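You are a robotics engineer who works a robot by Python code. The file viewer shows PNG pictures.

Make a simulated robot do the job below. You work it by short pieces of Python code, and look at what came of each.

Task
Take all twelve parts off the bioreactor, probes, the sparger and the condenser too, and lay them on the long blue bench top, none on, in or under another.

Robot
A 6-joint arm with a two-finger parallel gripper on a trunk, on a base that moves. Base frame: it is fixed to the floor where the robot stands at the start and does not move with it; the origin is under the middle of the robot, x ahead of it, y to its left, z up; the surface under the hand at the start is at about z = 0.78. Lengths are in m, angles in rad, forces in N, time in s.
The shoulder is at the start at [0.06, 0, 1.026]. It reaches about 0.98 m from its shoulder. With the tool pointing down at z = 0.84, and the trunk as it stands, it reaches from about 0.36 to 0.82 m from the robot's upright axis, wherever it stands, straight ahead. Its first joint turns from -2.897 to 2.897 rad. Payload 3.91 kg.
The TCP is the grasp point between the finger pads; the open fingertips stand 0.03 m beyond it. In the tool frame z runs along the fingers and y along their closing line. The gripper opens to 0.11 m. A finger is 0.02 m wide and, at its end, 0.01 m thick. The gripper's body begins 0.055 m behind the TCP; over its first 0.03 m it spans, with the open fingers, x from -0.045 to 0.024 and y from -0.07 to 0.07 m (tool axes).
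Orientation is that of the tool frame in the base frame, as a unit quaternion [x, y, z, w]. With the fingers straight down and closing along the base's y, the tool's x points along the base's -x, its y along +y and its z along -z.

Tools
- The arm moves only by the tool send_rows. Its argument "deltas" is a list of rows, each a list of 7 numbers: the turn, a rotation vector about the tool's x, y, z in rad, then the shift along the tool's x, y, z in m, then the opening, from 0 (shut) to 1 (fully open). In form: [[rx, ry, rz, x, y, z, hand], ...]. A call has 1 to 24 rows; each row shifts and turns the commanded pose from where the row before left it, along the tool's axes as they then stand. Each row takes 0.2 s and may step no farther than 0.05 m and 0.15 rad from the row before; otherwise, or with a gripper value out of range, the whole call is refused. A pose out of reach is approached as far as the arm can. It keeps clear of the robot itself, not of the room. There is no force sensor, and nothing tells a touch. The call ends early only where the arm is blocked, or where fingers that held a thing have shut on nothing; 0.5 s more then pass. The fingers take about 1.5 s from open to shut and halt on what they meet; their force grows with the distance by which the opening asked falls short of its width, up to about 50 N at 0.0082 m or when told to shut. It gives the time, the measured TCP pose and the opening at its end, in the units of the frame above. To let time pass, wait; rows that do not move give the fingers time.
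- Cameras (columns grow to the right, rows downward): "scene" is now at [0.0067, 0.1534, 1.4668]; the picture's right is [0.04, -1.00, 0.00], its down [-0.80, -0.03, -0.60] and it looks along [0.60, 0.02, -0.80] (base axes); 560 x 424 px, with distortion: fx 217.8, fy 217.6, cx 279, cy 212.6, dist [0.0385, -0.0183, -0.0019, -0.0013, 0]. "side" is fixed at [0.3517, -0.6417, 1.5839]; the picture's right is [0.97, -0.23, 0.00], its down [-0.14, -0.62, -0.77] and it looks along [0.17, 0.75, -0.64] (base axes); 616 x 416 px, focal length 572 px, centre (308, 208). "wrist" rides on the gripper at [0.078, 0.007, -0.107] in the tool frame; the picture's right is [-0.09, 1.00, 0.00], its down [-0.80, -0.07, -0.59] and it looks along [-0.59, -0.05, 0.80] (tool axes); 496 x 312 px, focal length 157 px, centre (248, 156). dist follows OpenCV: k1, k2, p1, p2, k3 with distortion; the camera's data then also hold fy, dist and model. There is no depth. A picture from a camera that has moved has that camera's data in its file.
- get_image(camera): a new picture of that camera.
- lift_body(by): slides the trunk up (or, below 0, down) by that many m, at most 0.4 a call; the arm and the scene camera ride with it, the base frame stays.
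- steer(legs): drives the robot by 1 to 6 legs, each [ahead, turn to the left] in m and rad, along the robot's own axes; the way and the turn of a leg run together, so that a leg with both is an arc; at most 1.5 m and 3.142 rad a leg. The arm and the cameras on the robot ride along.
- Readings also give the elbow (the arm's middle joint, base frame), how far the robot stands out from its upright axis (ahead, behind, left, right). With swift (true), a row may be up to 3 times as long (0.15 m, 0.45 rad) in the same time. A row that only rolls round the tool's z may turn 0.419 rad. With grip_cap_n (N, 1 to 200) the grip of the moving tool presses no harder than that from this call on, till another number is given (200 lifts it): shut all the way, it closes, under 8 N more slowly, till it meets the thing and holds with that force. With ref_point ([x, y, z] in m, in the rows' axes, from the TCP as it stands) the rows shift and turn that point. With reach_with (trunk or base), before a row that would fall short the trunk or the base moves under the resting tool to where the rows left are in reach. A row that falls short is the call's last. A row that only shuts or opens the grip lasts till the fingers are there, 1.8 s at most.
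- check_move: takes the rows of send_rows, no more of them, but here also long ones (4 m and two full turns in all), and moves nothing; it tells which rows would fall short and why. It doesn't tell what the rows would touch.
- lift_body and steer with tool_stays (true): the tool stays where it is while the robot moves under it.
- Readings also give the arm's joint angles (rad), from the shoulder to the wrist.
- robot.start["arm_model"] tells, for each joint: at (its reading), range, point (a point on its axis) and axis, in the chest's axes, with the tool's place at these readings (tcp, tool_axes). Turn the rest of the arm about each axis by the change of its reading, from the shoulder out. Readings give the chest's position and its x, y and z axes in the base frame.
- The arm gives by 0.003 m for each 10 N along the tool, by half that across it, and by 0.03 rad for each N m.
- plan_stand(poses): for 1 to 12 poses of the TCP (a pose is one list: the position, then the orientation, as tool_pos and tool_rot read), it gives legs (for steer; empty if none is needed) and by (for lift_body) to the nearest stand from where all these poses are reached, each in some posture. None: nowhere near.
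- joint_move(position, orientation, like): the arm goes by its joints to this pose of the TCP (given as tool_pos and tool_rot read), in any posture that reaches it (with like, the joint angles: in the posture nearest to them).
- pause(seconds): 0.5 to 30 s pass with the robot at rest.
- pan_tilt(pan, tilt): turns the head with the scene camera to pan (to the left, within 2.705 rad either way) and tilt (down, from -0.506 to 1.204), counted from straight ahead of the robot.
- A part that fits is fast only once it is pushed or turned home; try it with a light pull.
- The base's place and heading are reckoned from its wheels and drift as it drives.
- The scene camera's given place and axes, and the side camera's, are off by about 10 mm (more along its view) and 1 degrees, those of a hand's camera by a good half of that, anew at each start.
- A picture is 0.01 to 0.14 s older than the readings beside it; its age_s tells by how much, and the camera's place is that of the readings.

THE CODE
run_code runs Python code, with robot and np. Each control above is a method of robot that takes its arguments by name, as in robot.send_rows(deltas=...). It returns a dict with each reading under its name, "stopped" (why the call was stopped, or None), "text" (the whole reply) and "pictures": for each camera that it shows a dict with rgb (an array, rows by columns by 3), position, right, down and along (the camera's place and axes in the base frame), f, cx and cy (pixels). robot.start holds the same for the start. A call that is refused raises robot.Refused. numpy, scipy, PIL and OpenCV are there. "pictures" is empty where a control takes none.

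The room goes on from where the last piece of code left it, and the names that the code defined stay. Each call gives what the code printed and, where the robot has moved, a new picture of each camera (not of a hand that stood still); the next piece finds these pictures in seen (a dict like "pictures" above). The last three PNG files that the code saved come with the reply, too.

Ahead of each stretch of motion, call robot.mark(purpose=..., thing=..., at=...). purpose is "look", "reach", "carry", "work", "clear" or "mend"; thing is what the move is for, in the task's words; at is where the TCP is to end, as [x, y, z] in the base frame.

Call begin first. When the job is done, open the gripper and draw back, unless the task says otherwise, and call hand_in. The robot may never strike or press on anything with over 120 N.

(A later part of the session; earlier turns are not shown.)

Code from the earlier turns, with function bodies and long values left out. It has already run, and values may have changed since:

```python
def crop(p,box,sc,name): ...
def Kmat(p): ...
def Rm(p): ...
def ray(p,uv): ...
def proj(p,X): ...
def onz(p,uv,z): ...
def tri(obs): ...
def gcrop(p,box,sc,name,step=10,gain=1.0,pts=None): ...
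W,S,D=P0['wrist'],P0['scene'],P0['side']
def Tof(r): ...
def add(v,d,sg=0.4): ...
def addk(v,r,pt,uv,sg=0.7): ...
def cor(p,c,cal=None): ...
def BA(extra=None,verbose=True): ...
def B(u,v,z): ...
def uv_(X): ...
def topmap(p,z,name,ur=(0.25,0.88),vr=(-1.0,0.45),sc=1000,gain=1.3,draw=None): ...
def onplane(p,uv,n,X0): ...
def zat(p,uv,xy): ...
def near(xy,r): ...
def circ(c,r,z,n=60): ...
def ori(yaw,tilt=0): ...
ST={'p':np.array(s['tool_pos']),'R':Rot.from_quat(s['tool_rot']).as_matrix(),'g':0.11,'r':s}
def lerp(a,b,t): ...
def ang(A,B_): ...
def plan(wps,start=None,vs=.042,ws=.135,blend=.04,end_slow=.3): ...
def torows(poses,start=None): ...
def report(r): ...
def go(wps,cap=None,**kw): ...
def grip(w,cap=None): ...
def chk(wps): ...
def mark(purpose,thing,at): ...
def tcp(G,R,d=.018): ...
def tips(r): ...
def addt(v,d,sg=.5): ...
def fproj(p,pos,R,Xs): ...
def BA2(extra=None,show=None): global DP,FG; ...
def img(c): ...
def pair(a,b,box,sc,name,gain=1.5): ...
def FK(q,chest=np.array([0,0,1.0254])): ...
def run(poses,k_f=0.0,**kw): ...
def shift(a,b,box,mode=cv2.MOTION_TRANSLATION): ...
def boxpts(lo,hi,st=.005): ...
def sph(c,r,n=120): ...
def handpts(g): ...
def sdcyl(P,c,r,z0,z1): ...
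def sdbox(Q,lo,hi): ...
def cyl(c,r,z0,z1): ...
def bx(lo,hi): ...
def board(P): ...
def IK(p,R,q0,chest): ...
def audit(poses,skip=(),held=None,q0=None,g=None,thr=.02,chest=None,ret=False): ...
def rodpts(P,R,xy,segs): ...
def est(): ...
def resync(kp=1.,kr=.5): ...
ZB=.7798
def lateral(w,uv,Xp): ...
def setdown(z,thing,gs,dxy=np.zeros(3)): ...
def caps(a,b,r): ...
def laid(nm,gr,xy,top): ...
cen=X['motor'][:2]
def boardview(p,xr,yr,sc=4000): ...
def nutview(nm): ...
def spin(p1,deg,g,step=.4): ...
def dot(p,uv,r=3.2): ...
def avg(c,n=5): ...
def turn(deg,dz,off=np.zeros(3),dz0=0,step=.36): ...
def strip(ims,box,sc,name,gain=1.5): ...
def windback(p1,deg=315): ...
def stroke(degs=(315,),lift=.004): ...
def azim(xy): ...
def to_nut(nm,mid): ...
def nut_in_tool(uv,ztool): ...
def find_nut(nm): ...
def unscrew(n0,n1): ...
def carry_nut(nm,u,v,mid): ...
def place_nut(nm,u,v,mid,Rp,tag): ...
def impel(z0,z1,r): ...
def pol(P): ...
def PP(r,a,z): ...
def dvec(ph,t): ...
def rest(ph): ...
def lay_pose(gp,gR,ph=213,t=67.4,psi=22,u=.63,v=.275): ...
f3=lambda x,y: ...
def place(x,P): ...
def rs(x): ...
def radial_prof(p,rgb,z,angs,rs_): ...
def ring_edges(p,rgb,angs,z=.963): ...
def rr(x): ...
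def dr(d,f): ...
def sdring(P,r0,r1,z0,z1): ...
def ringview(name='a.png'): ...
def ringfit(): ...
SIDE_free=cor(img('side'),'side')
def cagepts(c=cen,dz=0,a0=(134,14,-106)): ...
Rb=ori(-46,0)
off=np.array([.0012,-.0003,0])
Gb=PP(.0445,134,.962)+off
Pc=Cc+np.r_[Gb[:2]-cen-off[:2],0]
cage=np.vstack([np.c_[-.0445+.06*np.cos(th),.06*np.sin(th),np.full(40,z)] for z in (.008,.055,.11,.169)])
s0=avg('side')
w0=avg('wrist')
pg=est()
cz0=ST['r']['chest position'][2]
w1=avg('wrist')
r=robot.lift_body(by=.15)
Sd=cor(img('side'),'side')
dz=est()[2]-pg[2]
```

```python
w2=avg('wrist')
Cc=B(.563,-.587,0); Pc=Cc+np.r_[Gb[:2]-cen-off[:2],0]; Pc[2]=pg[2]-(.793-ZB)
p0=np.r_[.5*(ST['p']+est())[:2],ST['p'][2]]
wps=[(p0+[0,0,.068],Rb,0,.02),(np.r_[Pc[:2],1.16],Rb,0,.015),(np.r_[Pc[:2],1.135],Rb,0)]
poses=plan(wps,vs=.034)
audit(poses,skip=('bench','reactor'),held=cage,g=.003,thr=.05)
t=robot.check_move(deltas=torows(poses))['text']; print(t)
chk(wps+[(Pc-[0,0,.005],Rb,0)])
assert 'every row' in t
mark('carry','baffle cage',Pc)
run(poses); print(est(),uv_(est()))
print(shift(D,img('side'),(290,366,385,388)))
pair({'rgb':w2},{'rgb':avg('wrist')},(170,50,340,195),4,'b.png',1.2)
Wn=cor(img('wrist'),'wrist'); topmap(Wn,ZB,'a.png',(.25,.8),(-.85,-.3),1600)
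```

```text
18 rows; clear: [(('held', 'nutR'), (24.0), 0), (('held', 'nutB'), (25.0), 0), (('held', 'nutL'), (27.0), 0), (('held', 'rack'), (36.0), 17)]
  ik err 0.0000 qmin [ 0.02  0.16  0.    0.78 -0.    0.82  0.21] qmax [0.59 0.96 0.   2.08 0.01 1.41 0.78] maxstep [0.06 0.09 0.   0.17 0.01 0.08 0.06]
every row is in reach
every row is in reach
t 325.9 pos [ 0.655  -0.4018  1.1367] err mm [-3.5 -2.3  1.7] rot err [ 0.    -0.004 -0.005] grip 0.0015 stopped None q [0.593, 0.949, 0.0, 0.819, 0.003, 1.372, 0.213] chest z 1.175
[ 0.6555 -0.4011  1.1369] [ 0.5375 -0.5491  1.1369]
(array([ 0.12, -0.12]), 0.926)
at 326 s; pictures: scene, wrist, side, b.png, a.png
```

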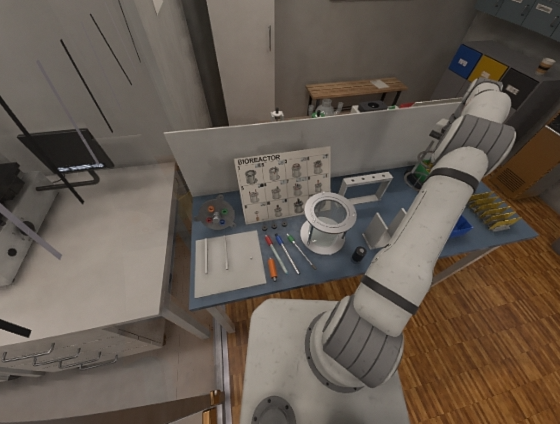

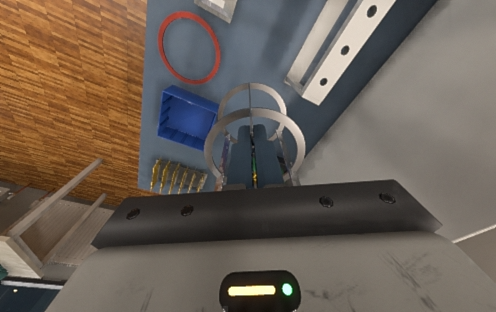

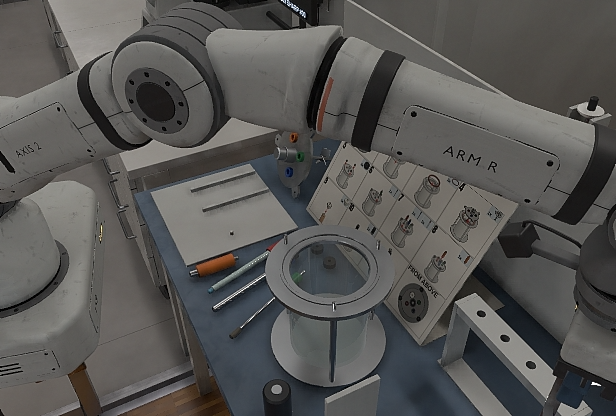

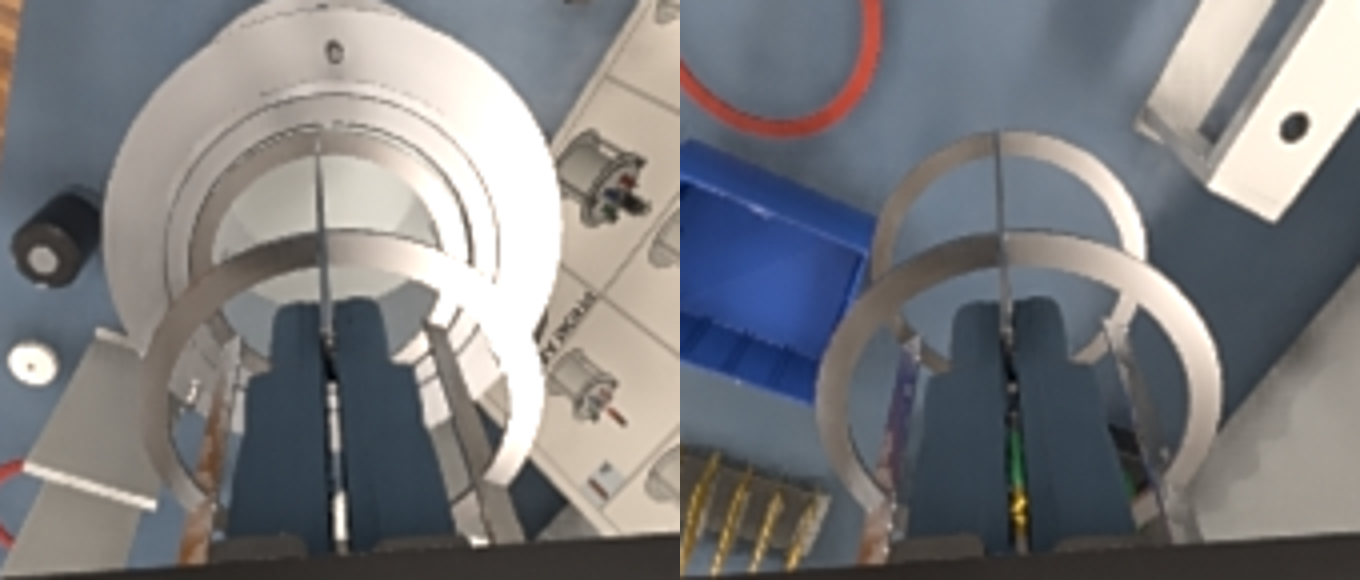

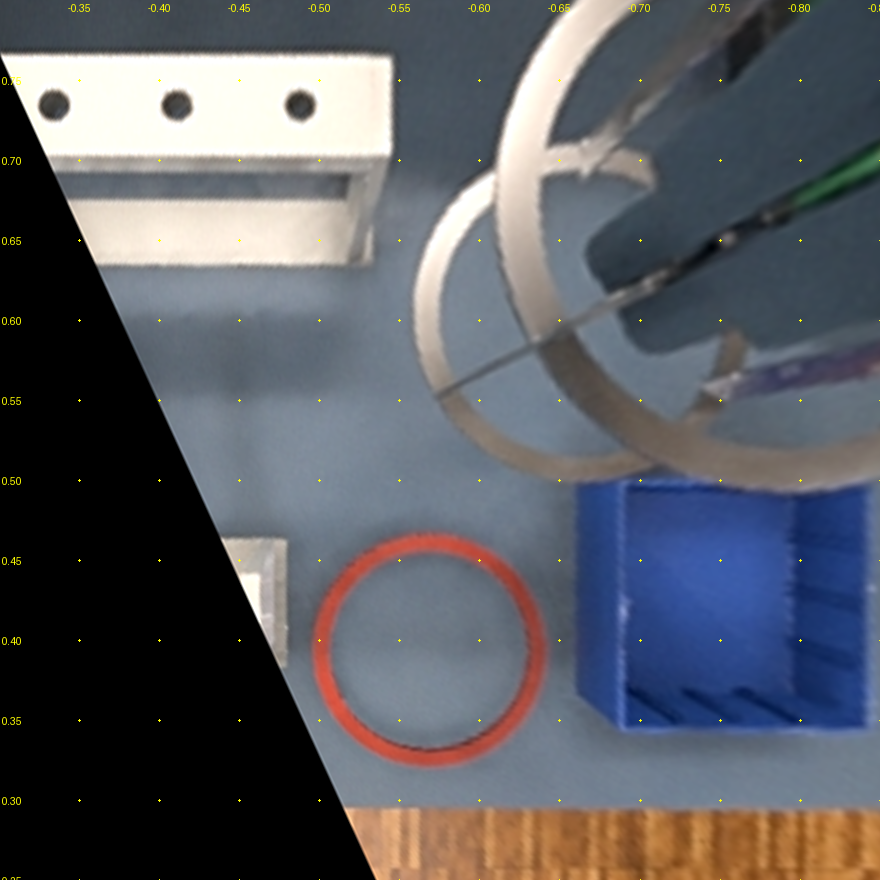

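```python
go([(np.r_[Pc[:2],.958],Rb,0)],vs=.03,end_slow=.2); print(est(),uv_(est()))
w3=avg('wrist')
gcrop(w3,(190,50,320,170),9,'a.png',step=10,gain=1.2)
gcrop(avg('side'),(490,330,616,416),8,'b.png',step=10,gain=1.7)
gcrop(avg('scene'),(360,150,450,240),10,'c.png',step=10,gain=1.4)
```

```text
t 328.1 pos [ 0.6568 -0.4014  0.9569] err mm [-1.7 -1.9 -1.1] rot err [ 0.003 -0.003 -0.005] grip 0.0015 stopped None q [0.593, 1.126, 0.0, 0.962, 0.005, 1.052, 0.211] chest z 1.175
[ 0.6566 -0.4008  0.9575] [ 0.5386 -0.5492  0.9575]
at 328 s; pictures: scene, wrist, side, a.png, b.png, c.png
```

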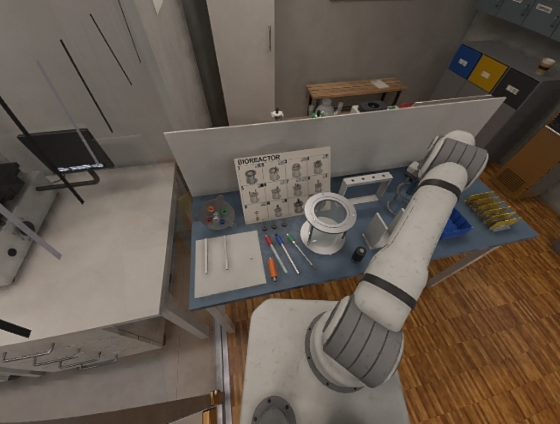

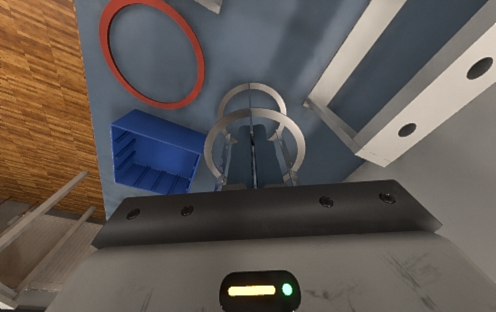

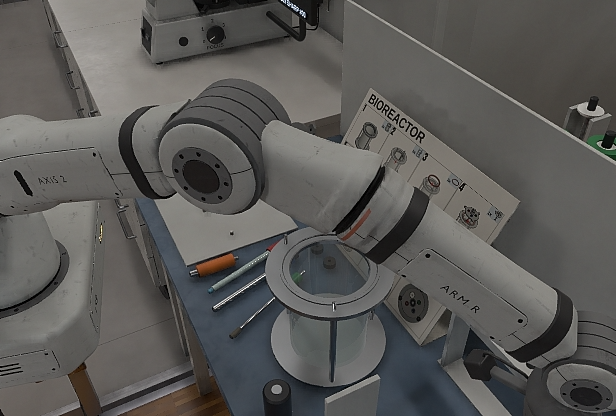

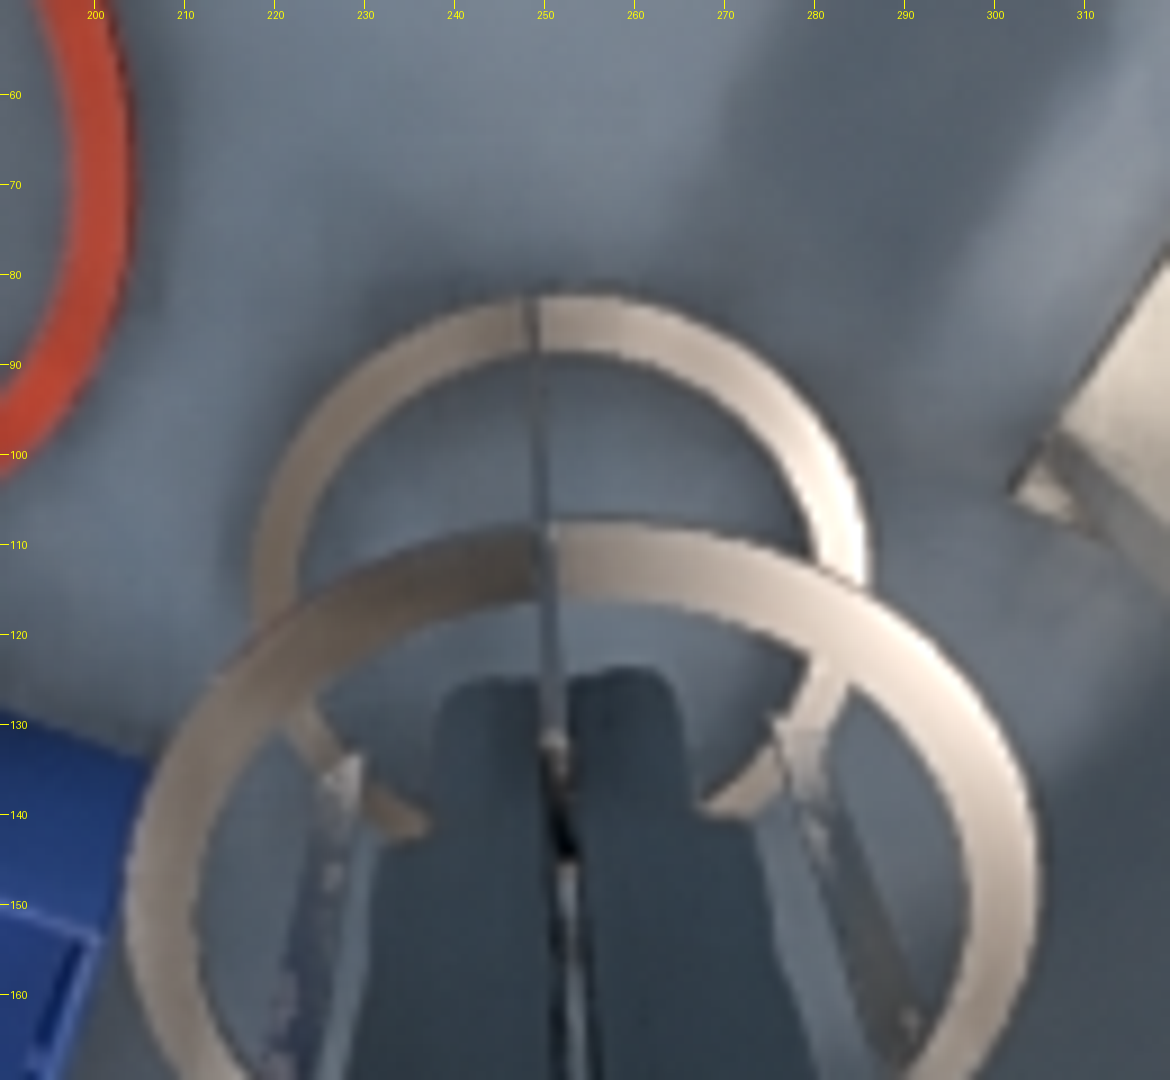

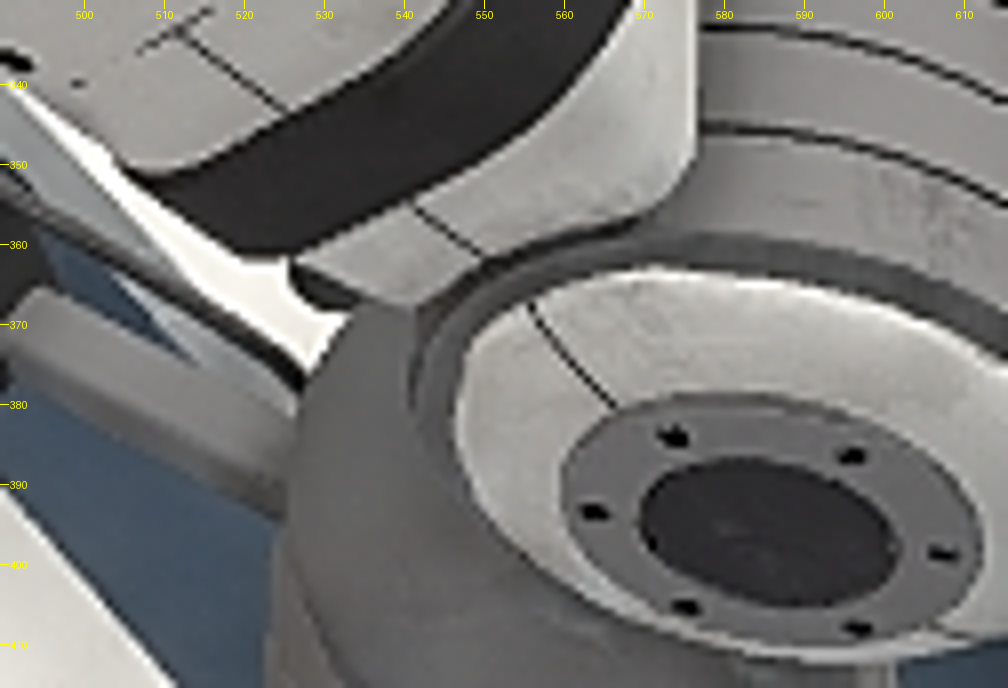

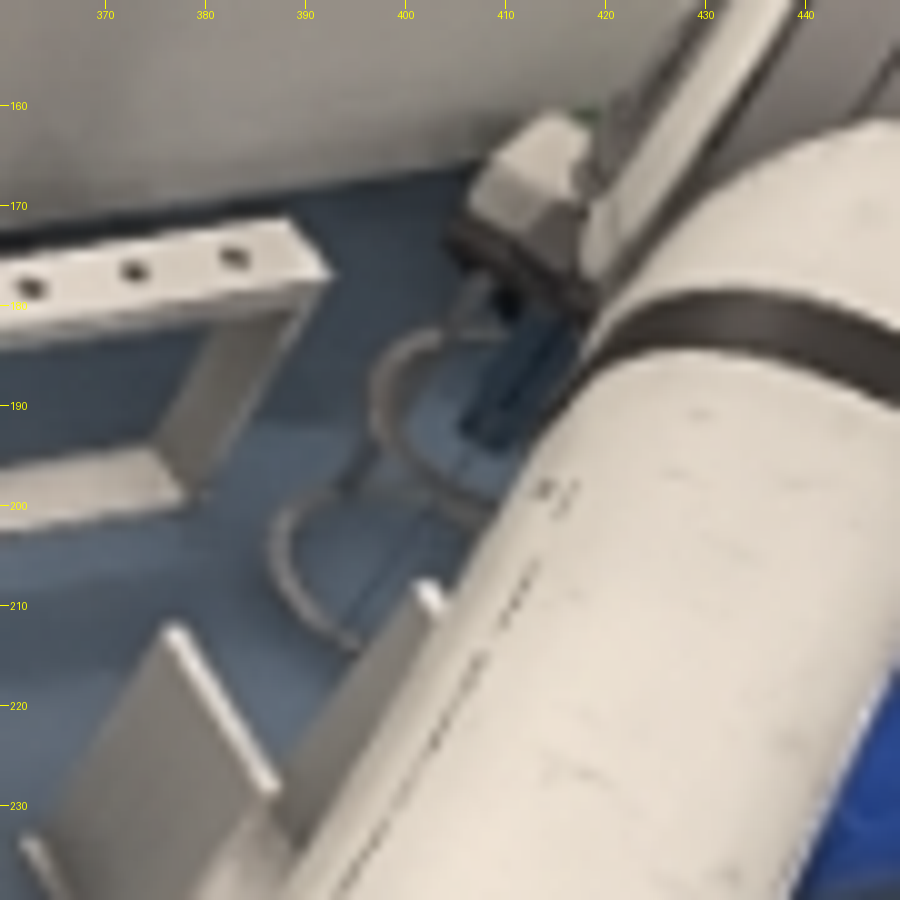

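```python
go([(np.r_[ST['p'][:2]-[.001,.001],.9455],Rb,0)],vs=.005,end_slow=.15); print(est(),ST['p'])
pair({'rgb':w3},{'rgb':avg('wrist')},(190,60,320,170),5,'a.png',1.2)
```

```text
t 329.3 pos [ 0.6557 -0.4026  0.9471] err mm [-1.8 -2.1  1.6] rot err [ 0.    -0.004 -0.005] grip 0.0015 stopped None q [0.595, 1.143, 0.0, 0.958, 0.005, 1.038, 0.209] chest z 1.175
[ 0.6558 -0.4022  0.9472] [ 0.6575 -0.4005  0.9455]
at 329 s; pictures: scene, wrist, side, a.png
```

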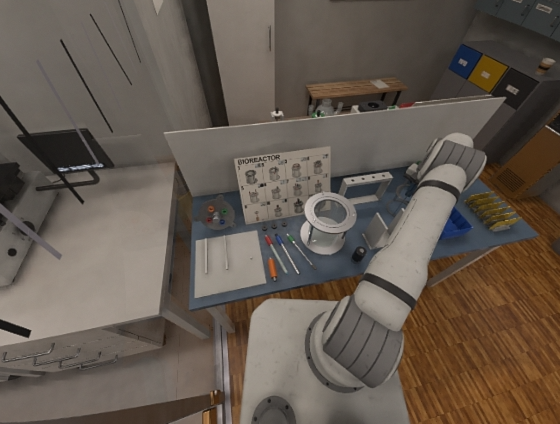

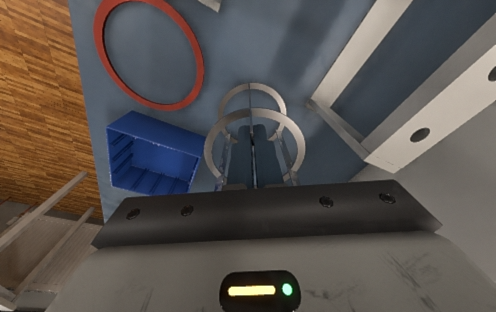

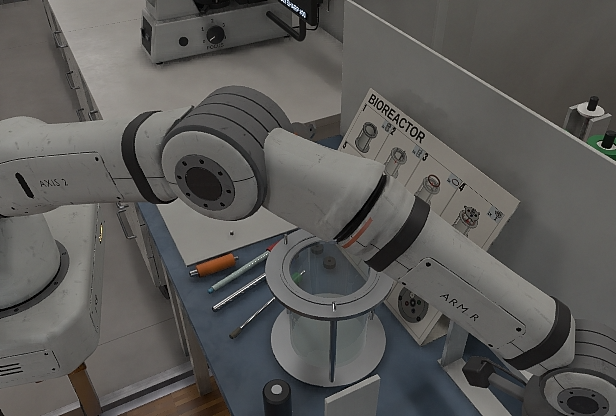

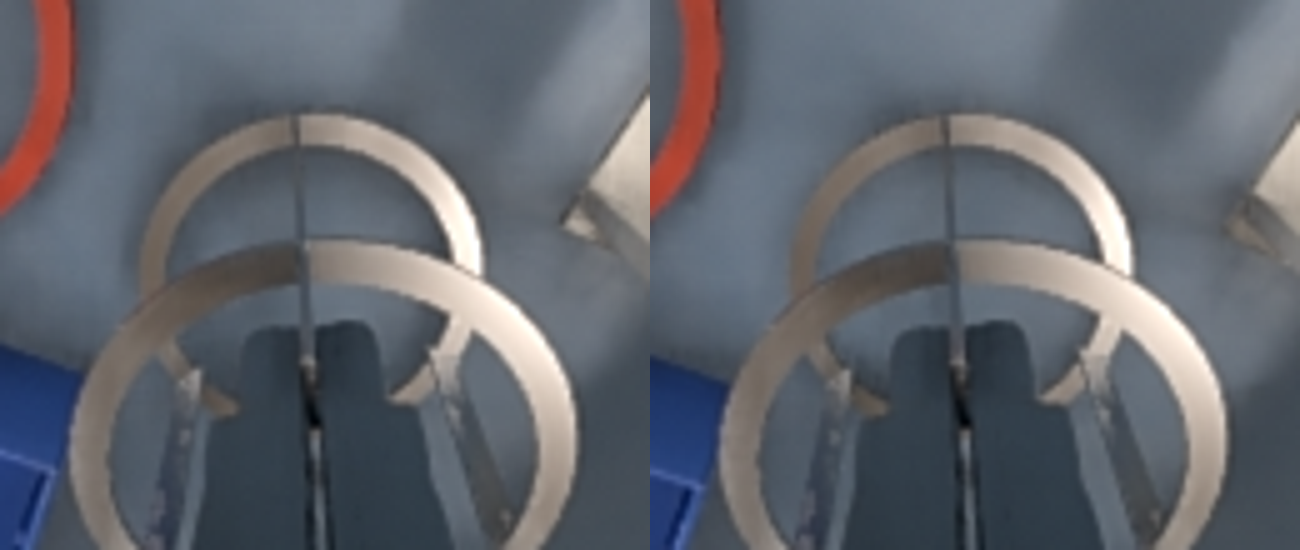

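```python
w4=avg('wrist')
mark('clear','baffle cage',[.47,-.17,1.20])
run([(ST['p'],ST['R'],.018)]); print(est())
pair({'rgb':w4},{'rgb':avg('wrist')},(190,60,320,170),5,'a.png',1.2)
```

```text
t 330.1 pos [ 0.6554 -0.4027  0.9472] err mm [-2.1 -2.2  1.7] rot err [ 0.    -0.004 -0.005] grip 0.0184 stopped None q [0.595, 1.143, 0.0, 0.956, 0.003, 1.04, 0.209] chest z 1.175
[ 0.6557 -0.4024  0.9476]
at 330 s; pictures: scene, wrist, side, a.png
```

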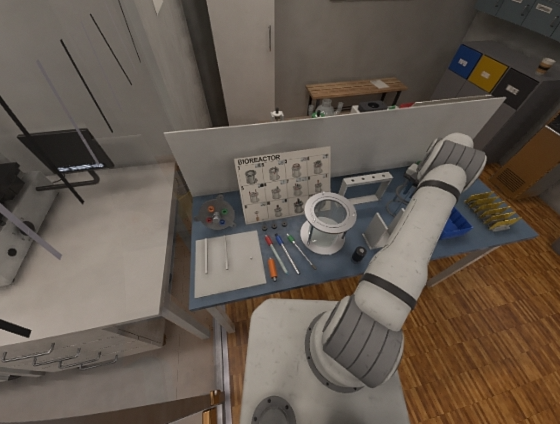

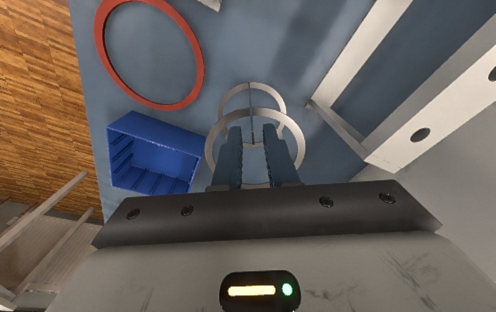

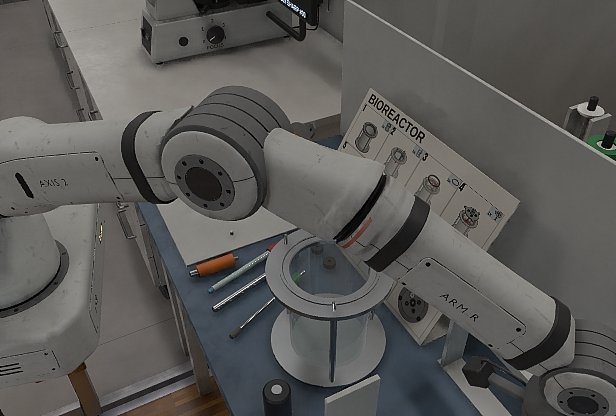

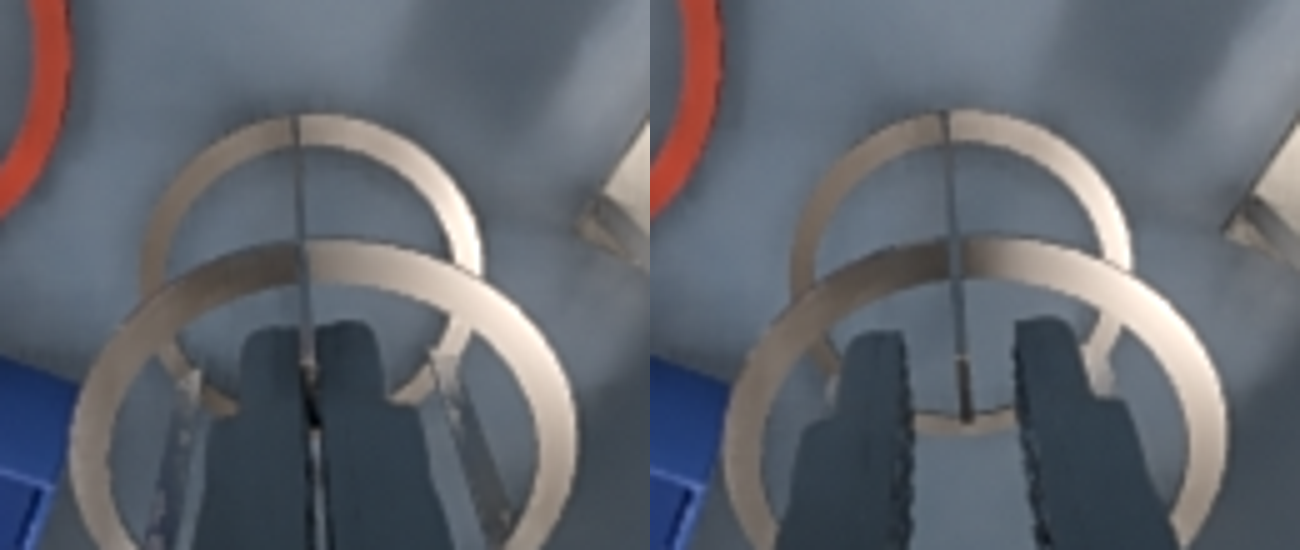

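```python
Pe=B(.38,-.42,1.17)
wps=[(ST['p']+[0,0,.05],Rb,.02,.005),(ST['p']+[0,0,.10],Rb,.045,.04),(Pe,Rb,.11)]
poses=plan(wps,vs=.04)
audit(poses,thr=.04)
t=robot.check_move(deltas=torows(poses))['text']; print(t); assert 'every row' in t
mark('clear','baffle cage',Pe)
run(poses)
Wn=cor(img('wrist'),'wrist'); topmap(Wn,ZB,'a.png',(.25,.85),(-.9,-.2),1400)
gcrop(avg('scene'),(180,160,400,310),6,'b.png',step=20,gain=1.3)
gcrop(avg('side'),(130,100,470,416),3.5,'c.png',step=20,gain=1.5)
```

```text
11 rows; clear: []
  ik err 0.0000 qmin [ 0.59  0.37  0.    0.94 -0.    1.02  0.15] qmax [0.65 1.14 0.   1.74 0.   1.16 0.21] maxstep [0.01 0.11 0.   0.16 0.   0.06 0.01]
every row is in reach
t 332.7 pos [ 0.4716 -0.3163  1.1718] err mm [ 0.5 -1.9  1.8] rot err [ 0.001 -0.009 -0.003] grip 0.1097 stopped None q [0.658, 0.37, 0.0, 1.74, 0.005, 1.026, 0.147] chest z 1.175
at 333 s; pictures: scene, wrist, side, a.png, b.png, c.png
```

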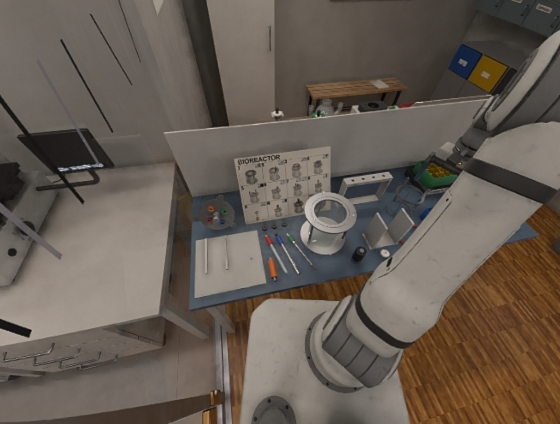

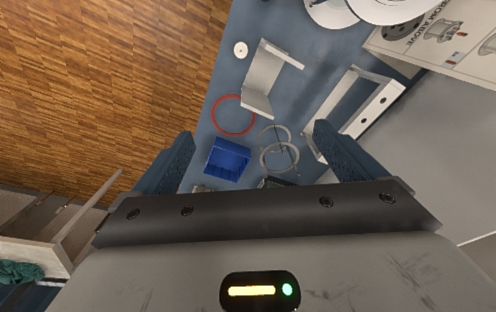

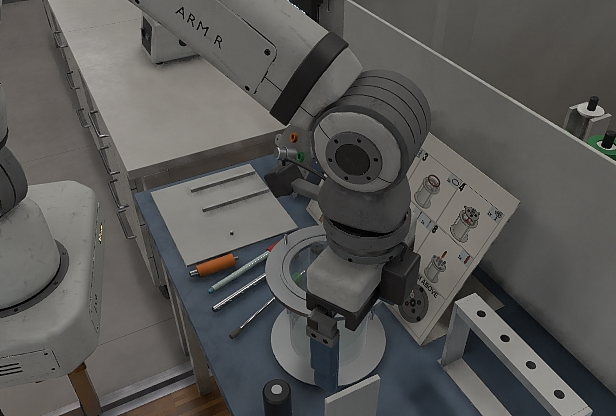

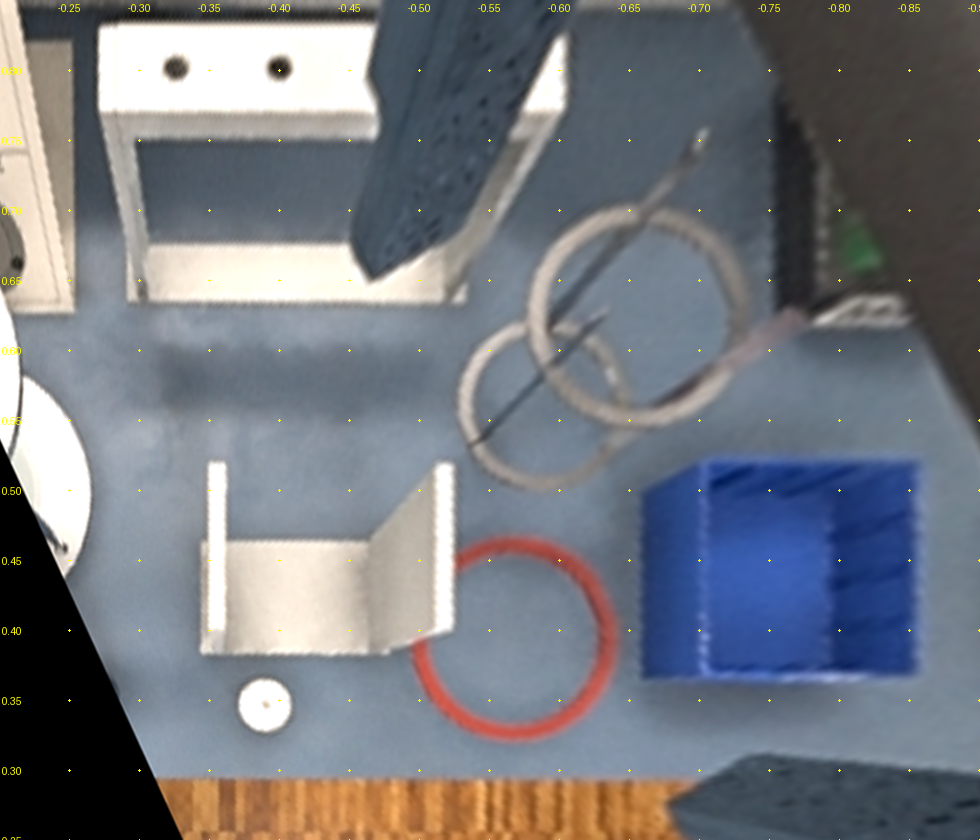

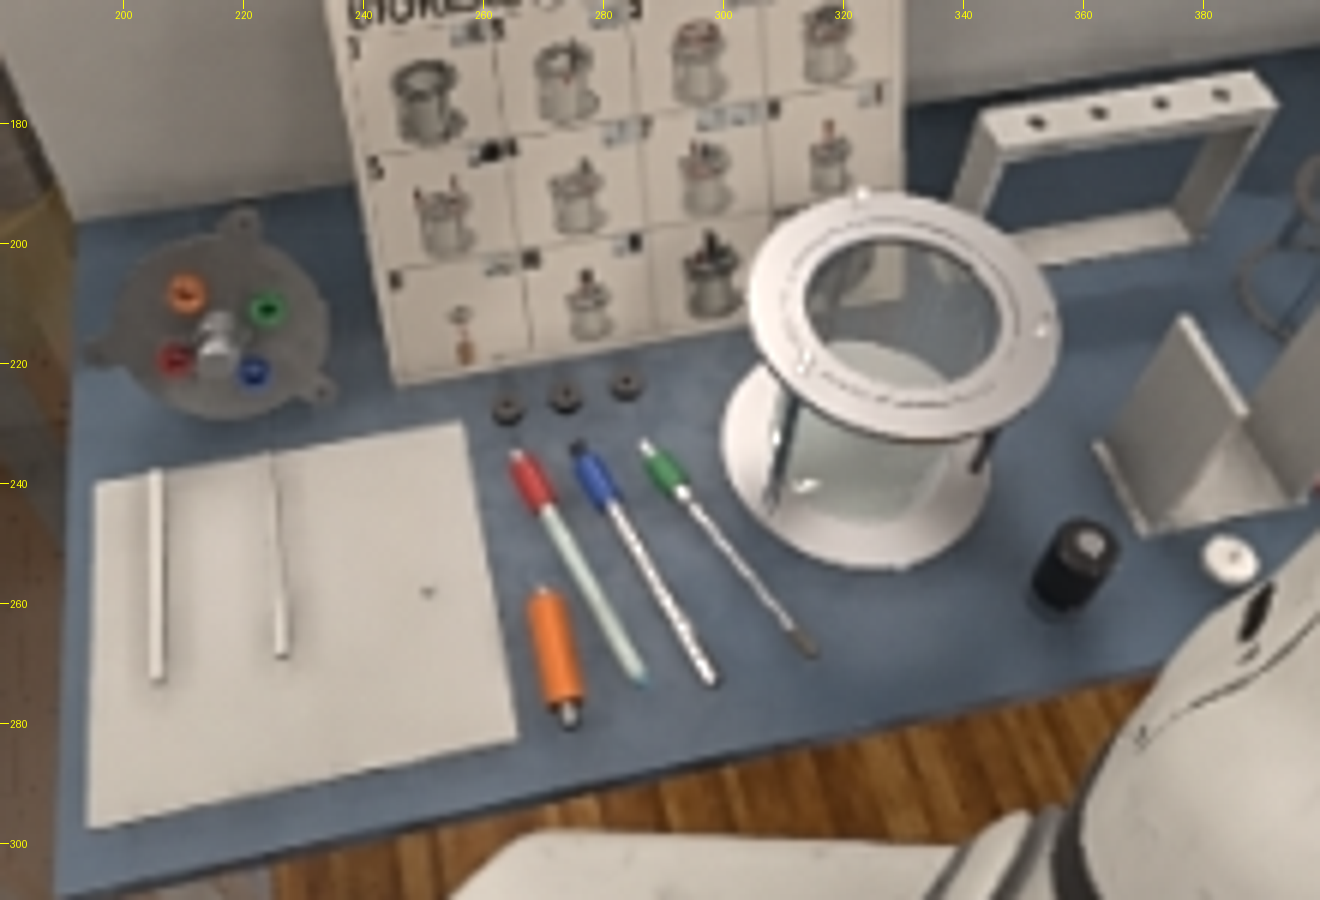

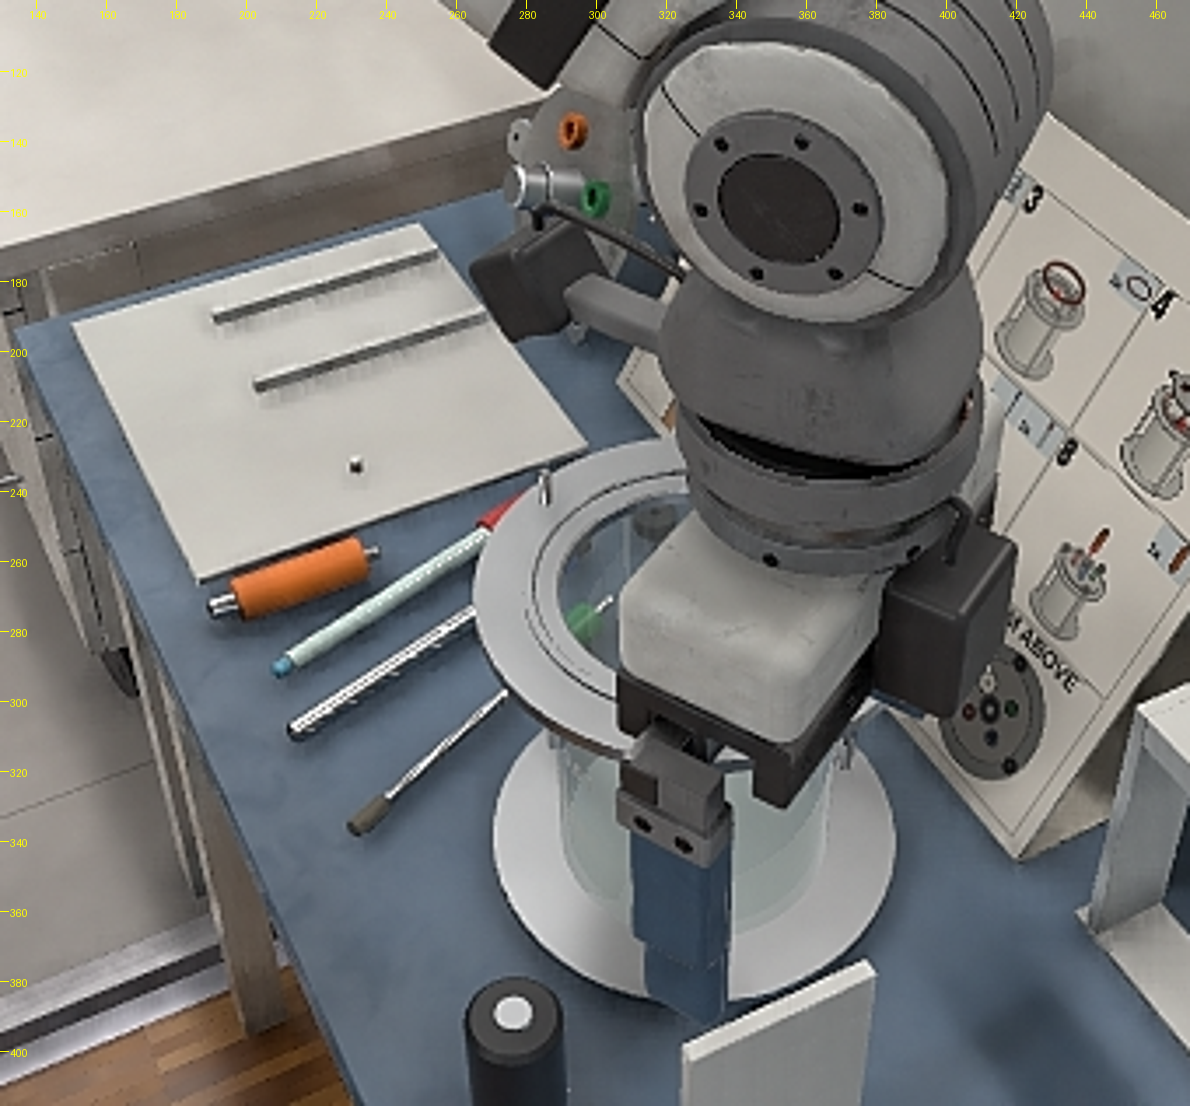

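```python
now=img('side')
print('head plate since t=307',shift(SIDE_free,now,(274,130,304,160)))
print('probes since t=307',shift(Sd,now,(188,255,262,340)))
for n,b in (('vessel',(272,330,305,378)),('mat',(150,170,255,262)),('board',(445,180,520,260)),('rack',(440,292,560,400)),('ustand',(345,374,385,410))): print(n,shift(D,now,b))
print(ST['r']['grip_width'],ST['r']['tool_pos'])
```

```text
Traceback (most recent call last):
  File "code115", line 2, in <module>
    print('head plate since t=307',shift(SIDE_free,now,(274,130,304,160)))
                                   ~~~~~^^^^^^^^^^^^^^^^^^^^^^^^^^^^^^^^^
  File "code18", line 6, in shift
    A=cv2.cvtColor(a['rgb'],cv2.COLOR_RGB2GRAY).astype(np.float32); B_=cv2.cvtColor(b['rgb'],cv2.COLOR_RGB2GRAY).astype(np.float32)
      ~~~~~~~~~~~~^^^^^^^^^^^^^^^^^^^^^^^^^^^^^
cv2.error: OpenCV(4.12.0) /io/opencv/modules/imgproc/src/color.simd_helpers.hpp:94: error: (-2:Unspecified error) in function 'cv::impl::{anonymous}::CvtHelper<VScn, VDcn, VDepth, sizePolicy>::CvtHelper(cv::InputArray, cv::OutputArray, int) [with VScn = cv::impl::{anonymous}::Set<3, 4>; VDcn = cv::impl::{anonymous}::Set<1>; VDepth = cv::impl::{anonymous}::Set<0, 2, 5>; cv::impl::{anonymous}::SizePolicy sizePolicy = cv::impl::<unnamed>::NONE; cv::InputArray = const cv::_InputArray&; cv::OutputArray = const cv::_OutputArray&]'
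> Unsupported depth of input image:
>     'VDepth::contains(depth)'
> where
>     'depth' is 6 (CV_64F)
at 333 s; pictures: none, as the robot has not moved
```

```python
SF={'rgb':SIDE_free['rgb'].astype(np.uint8)}
print('head plate since t=307',shift(SF,now,(274,132,304,160)))
print('probes since t=322',shift(Sd,now,(188,255,262,340)))
for n,b in (('vessel',(272,330,305,378)),('mat',(150,170,255,250)),('board',(445,180,520,260)),('rack',(440,292,560,400)),('ustand',(345,374,385,405))):
    print(n,shift(D,now,b))
print(ST['r']['grip_width'],ST['r']['tool_pos'])
```

```text
head plate since t=307 (array([-0.02, -0.04]), 0.961)
probes since t=322 (array([-0.  ,  0.01]), 0.998)
vessel (array([ 0.1 , -0.16]), 0.982)
mat (array([ 0.06, -0.03]), 0.995)
board (array([ 0., -0.]), 0.997)
rack (array([ 0.03, -0.02]), 0.997)
ustand (array([-0.07,  0.05]), 0.958)
0.1097 [0.4716, -0.3163, 1.1718]
at 333 s; pictures: none, as the robot has not moved
```

Request:
hand_in()

```text
Handed in.
```

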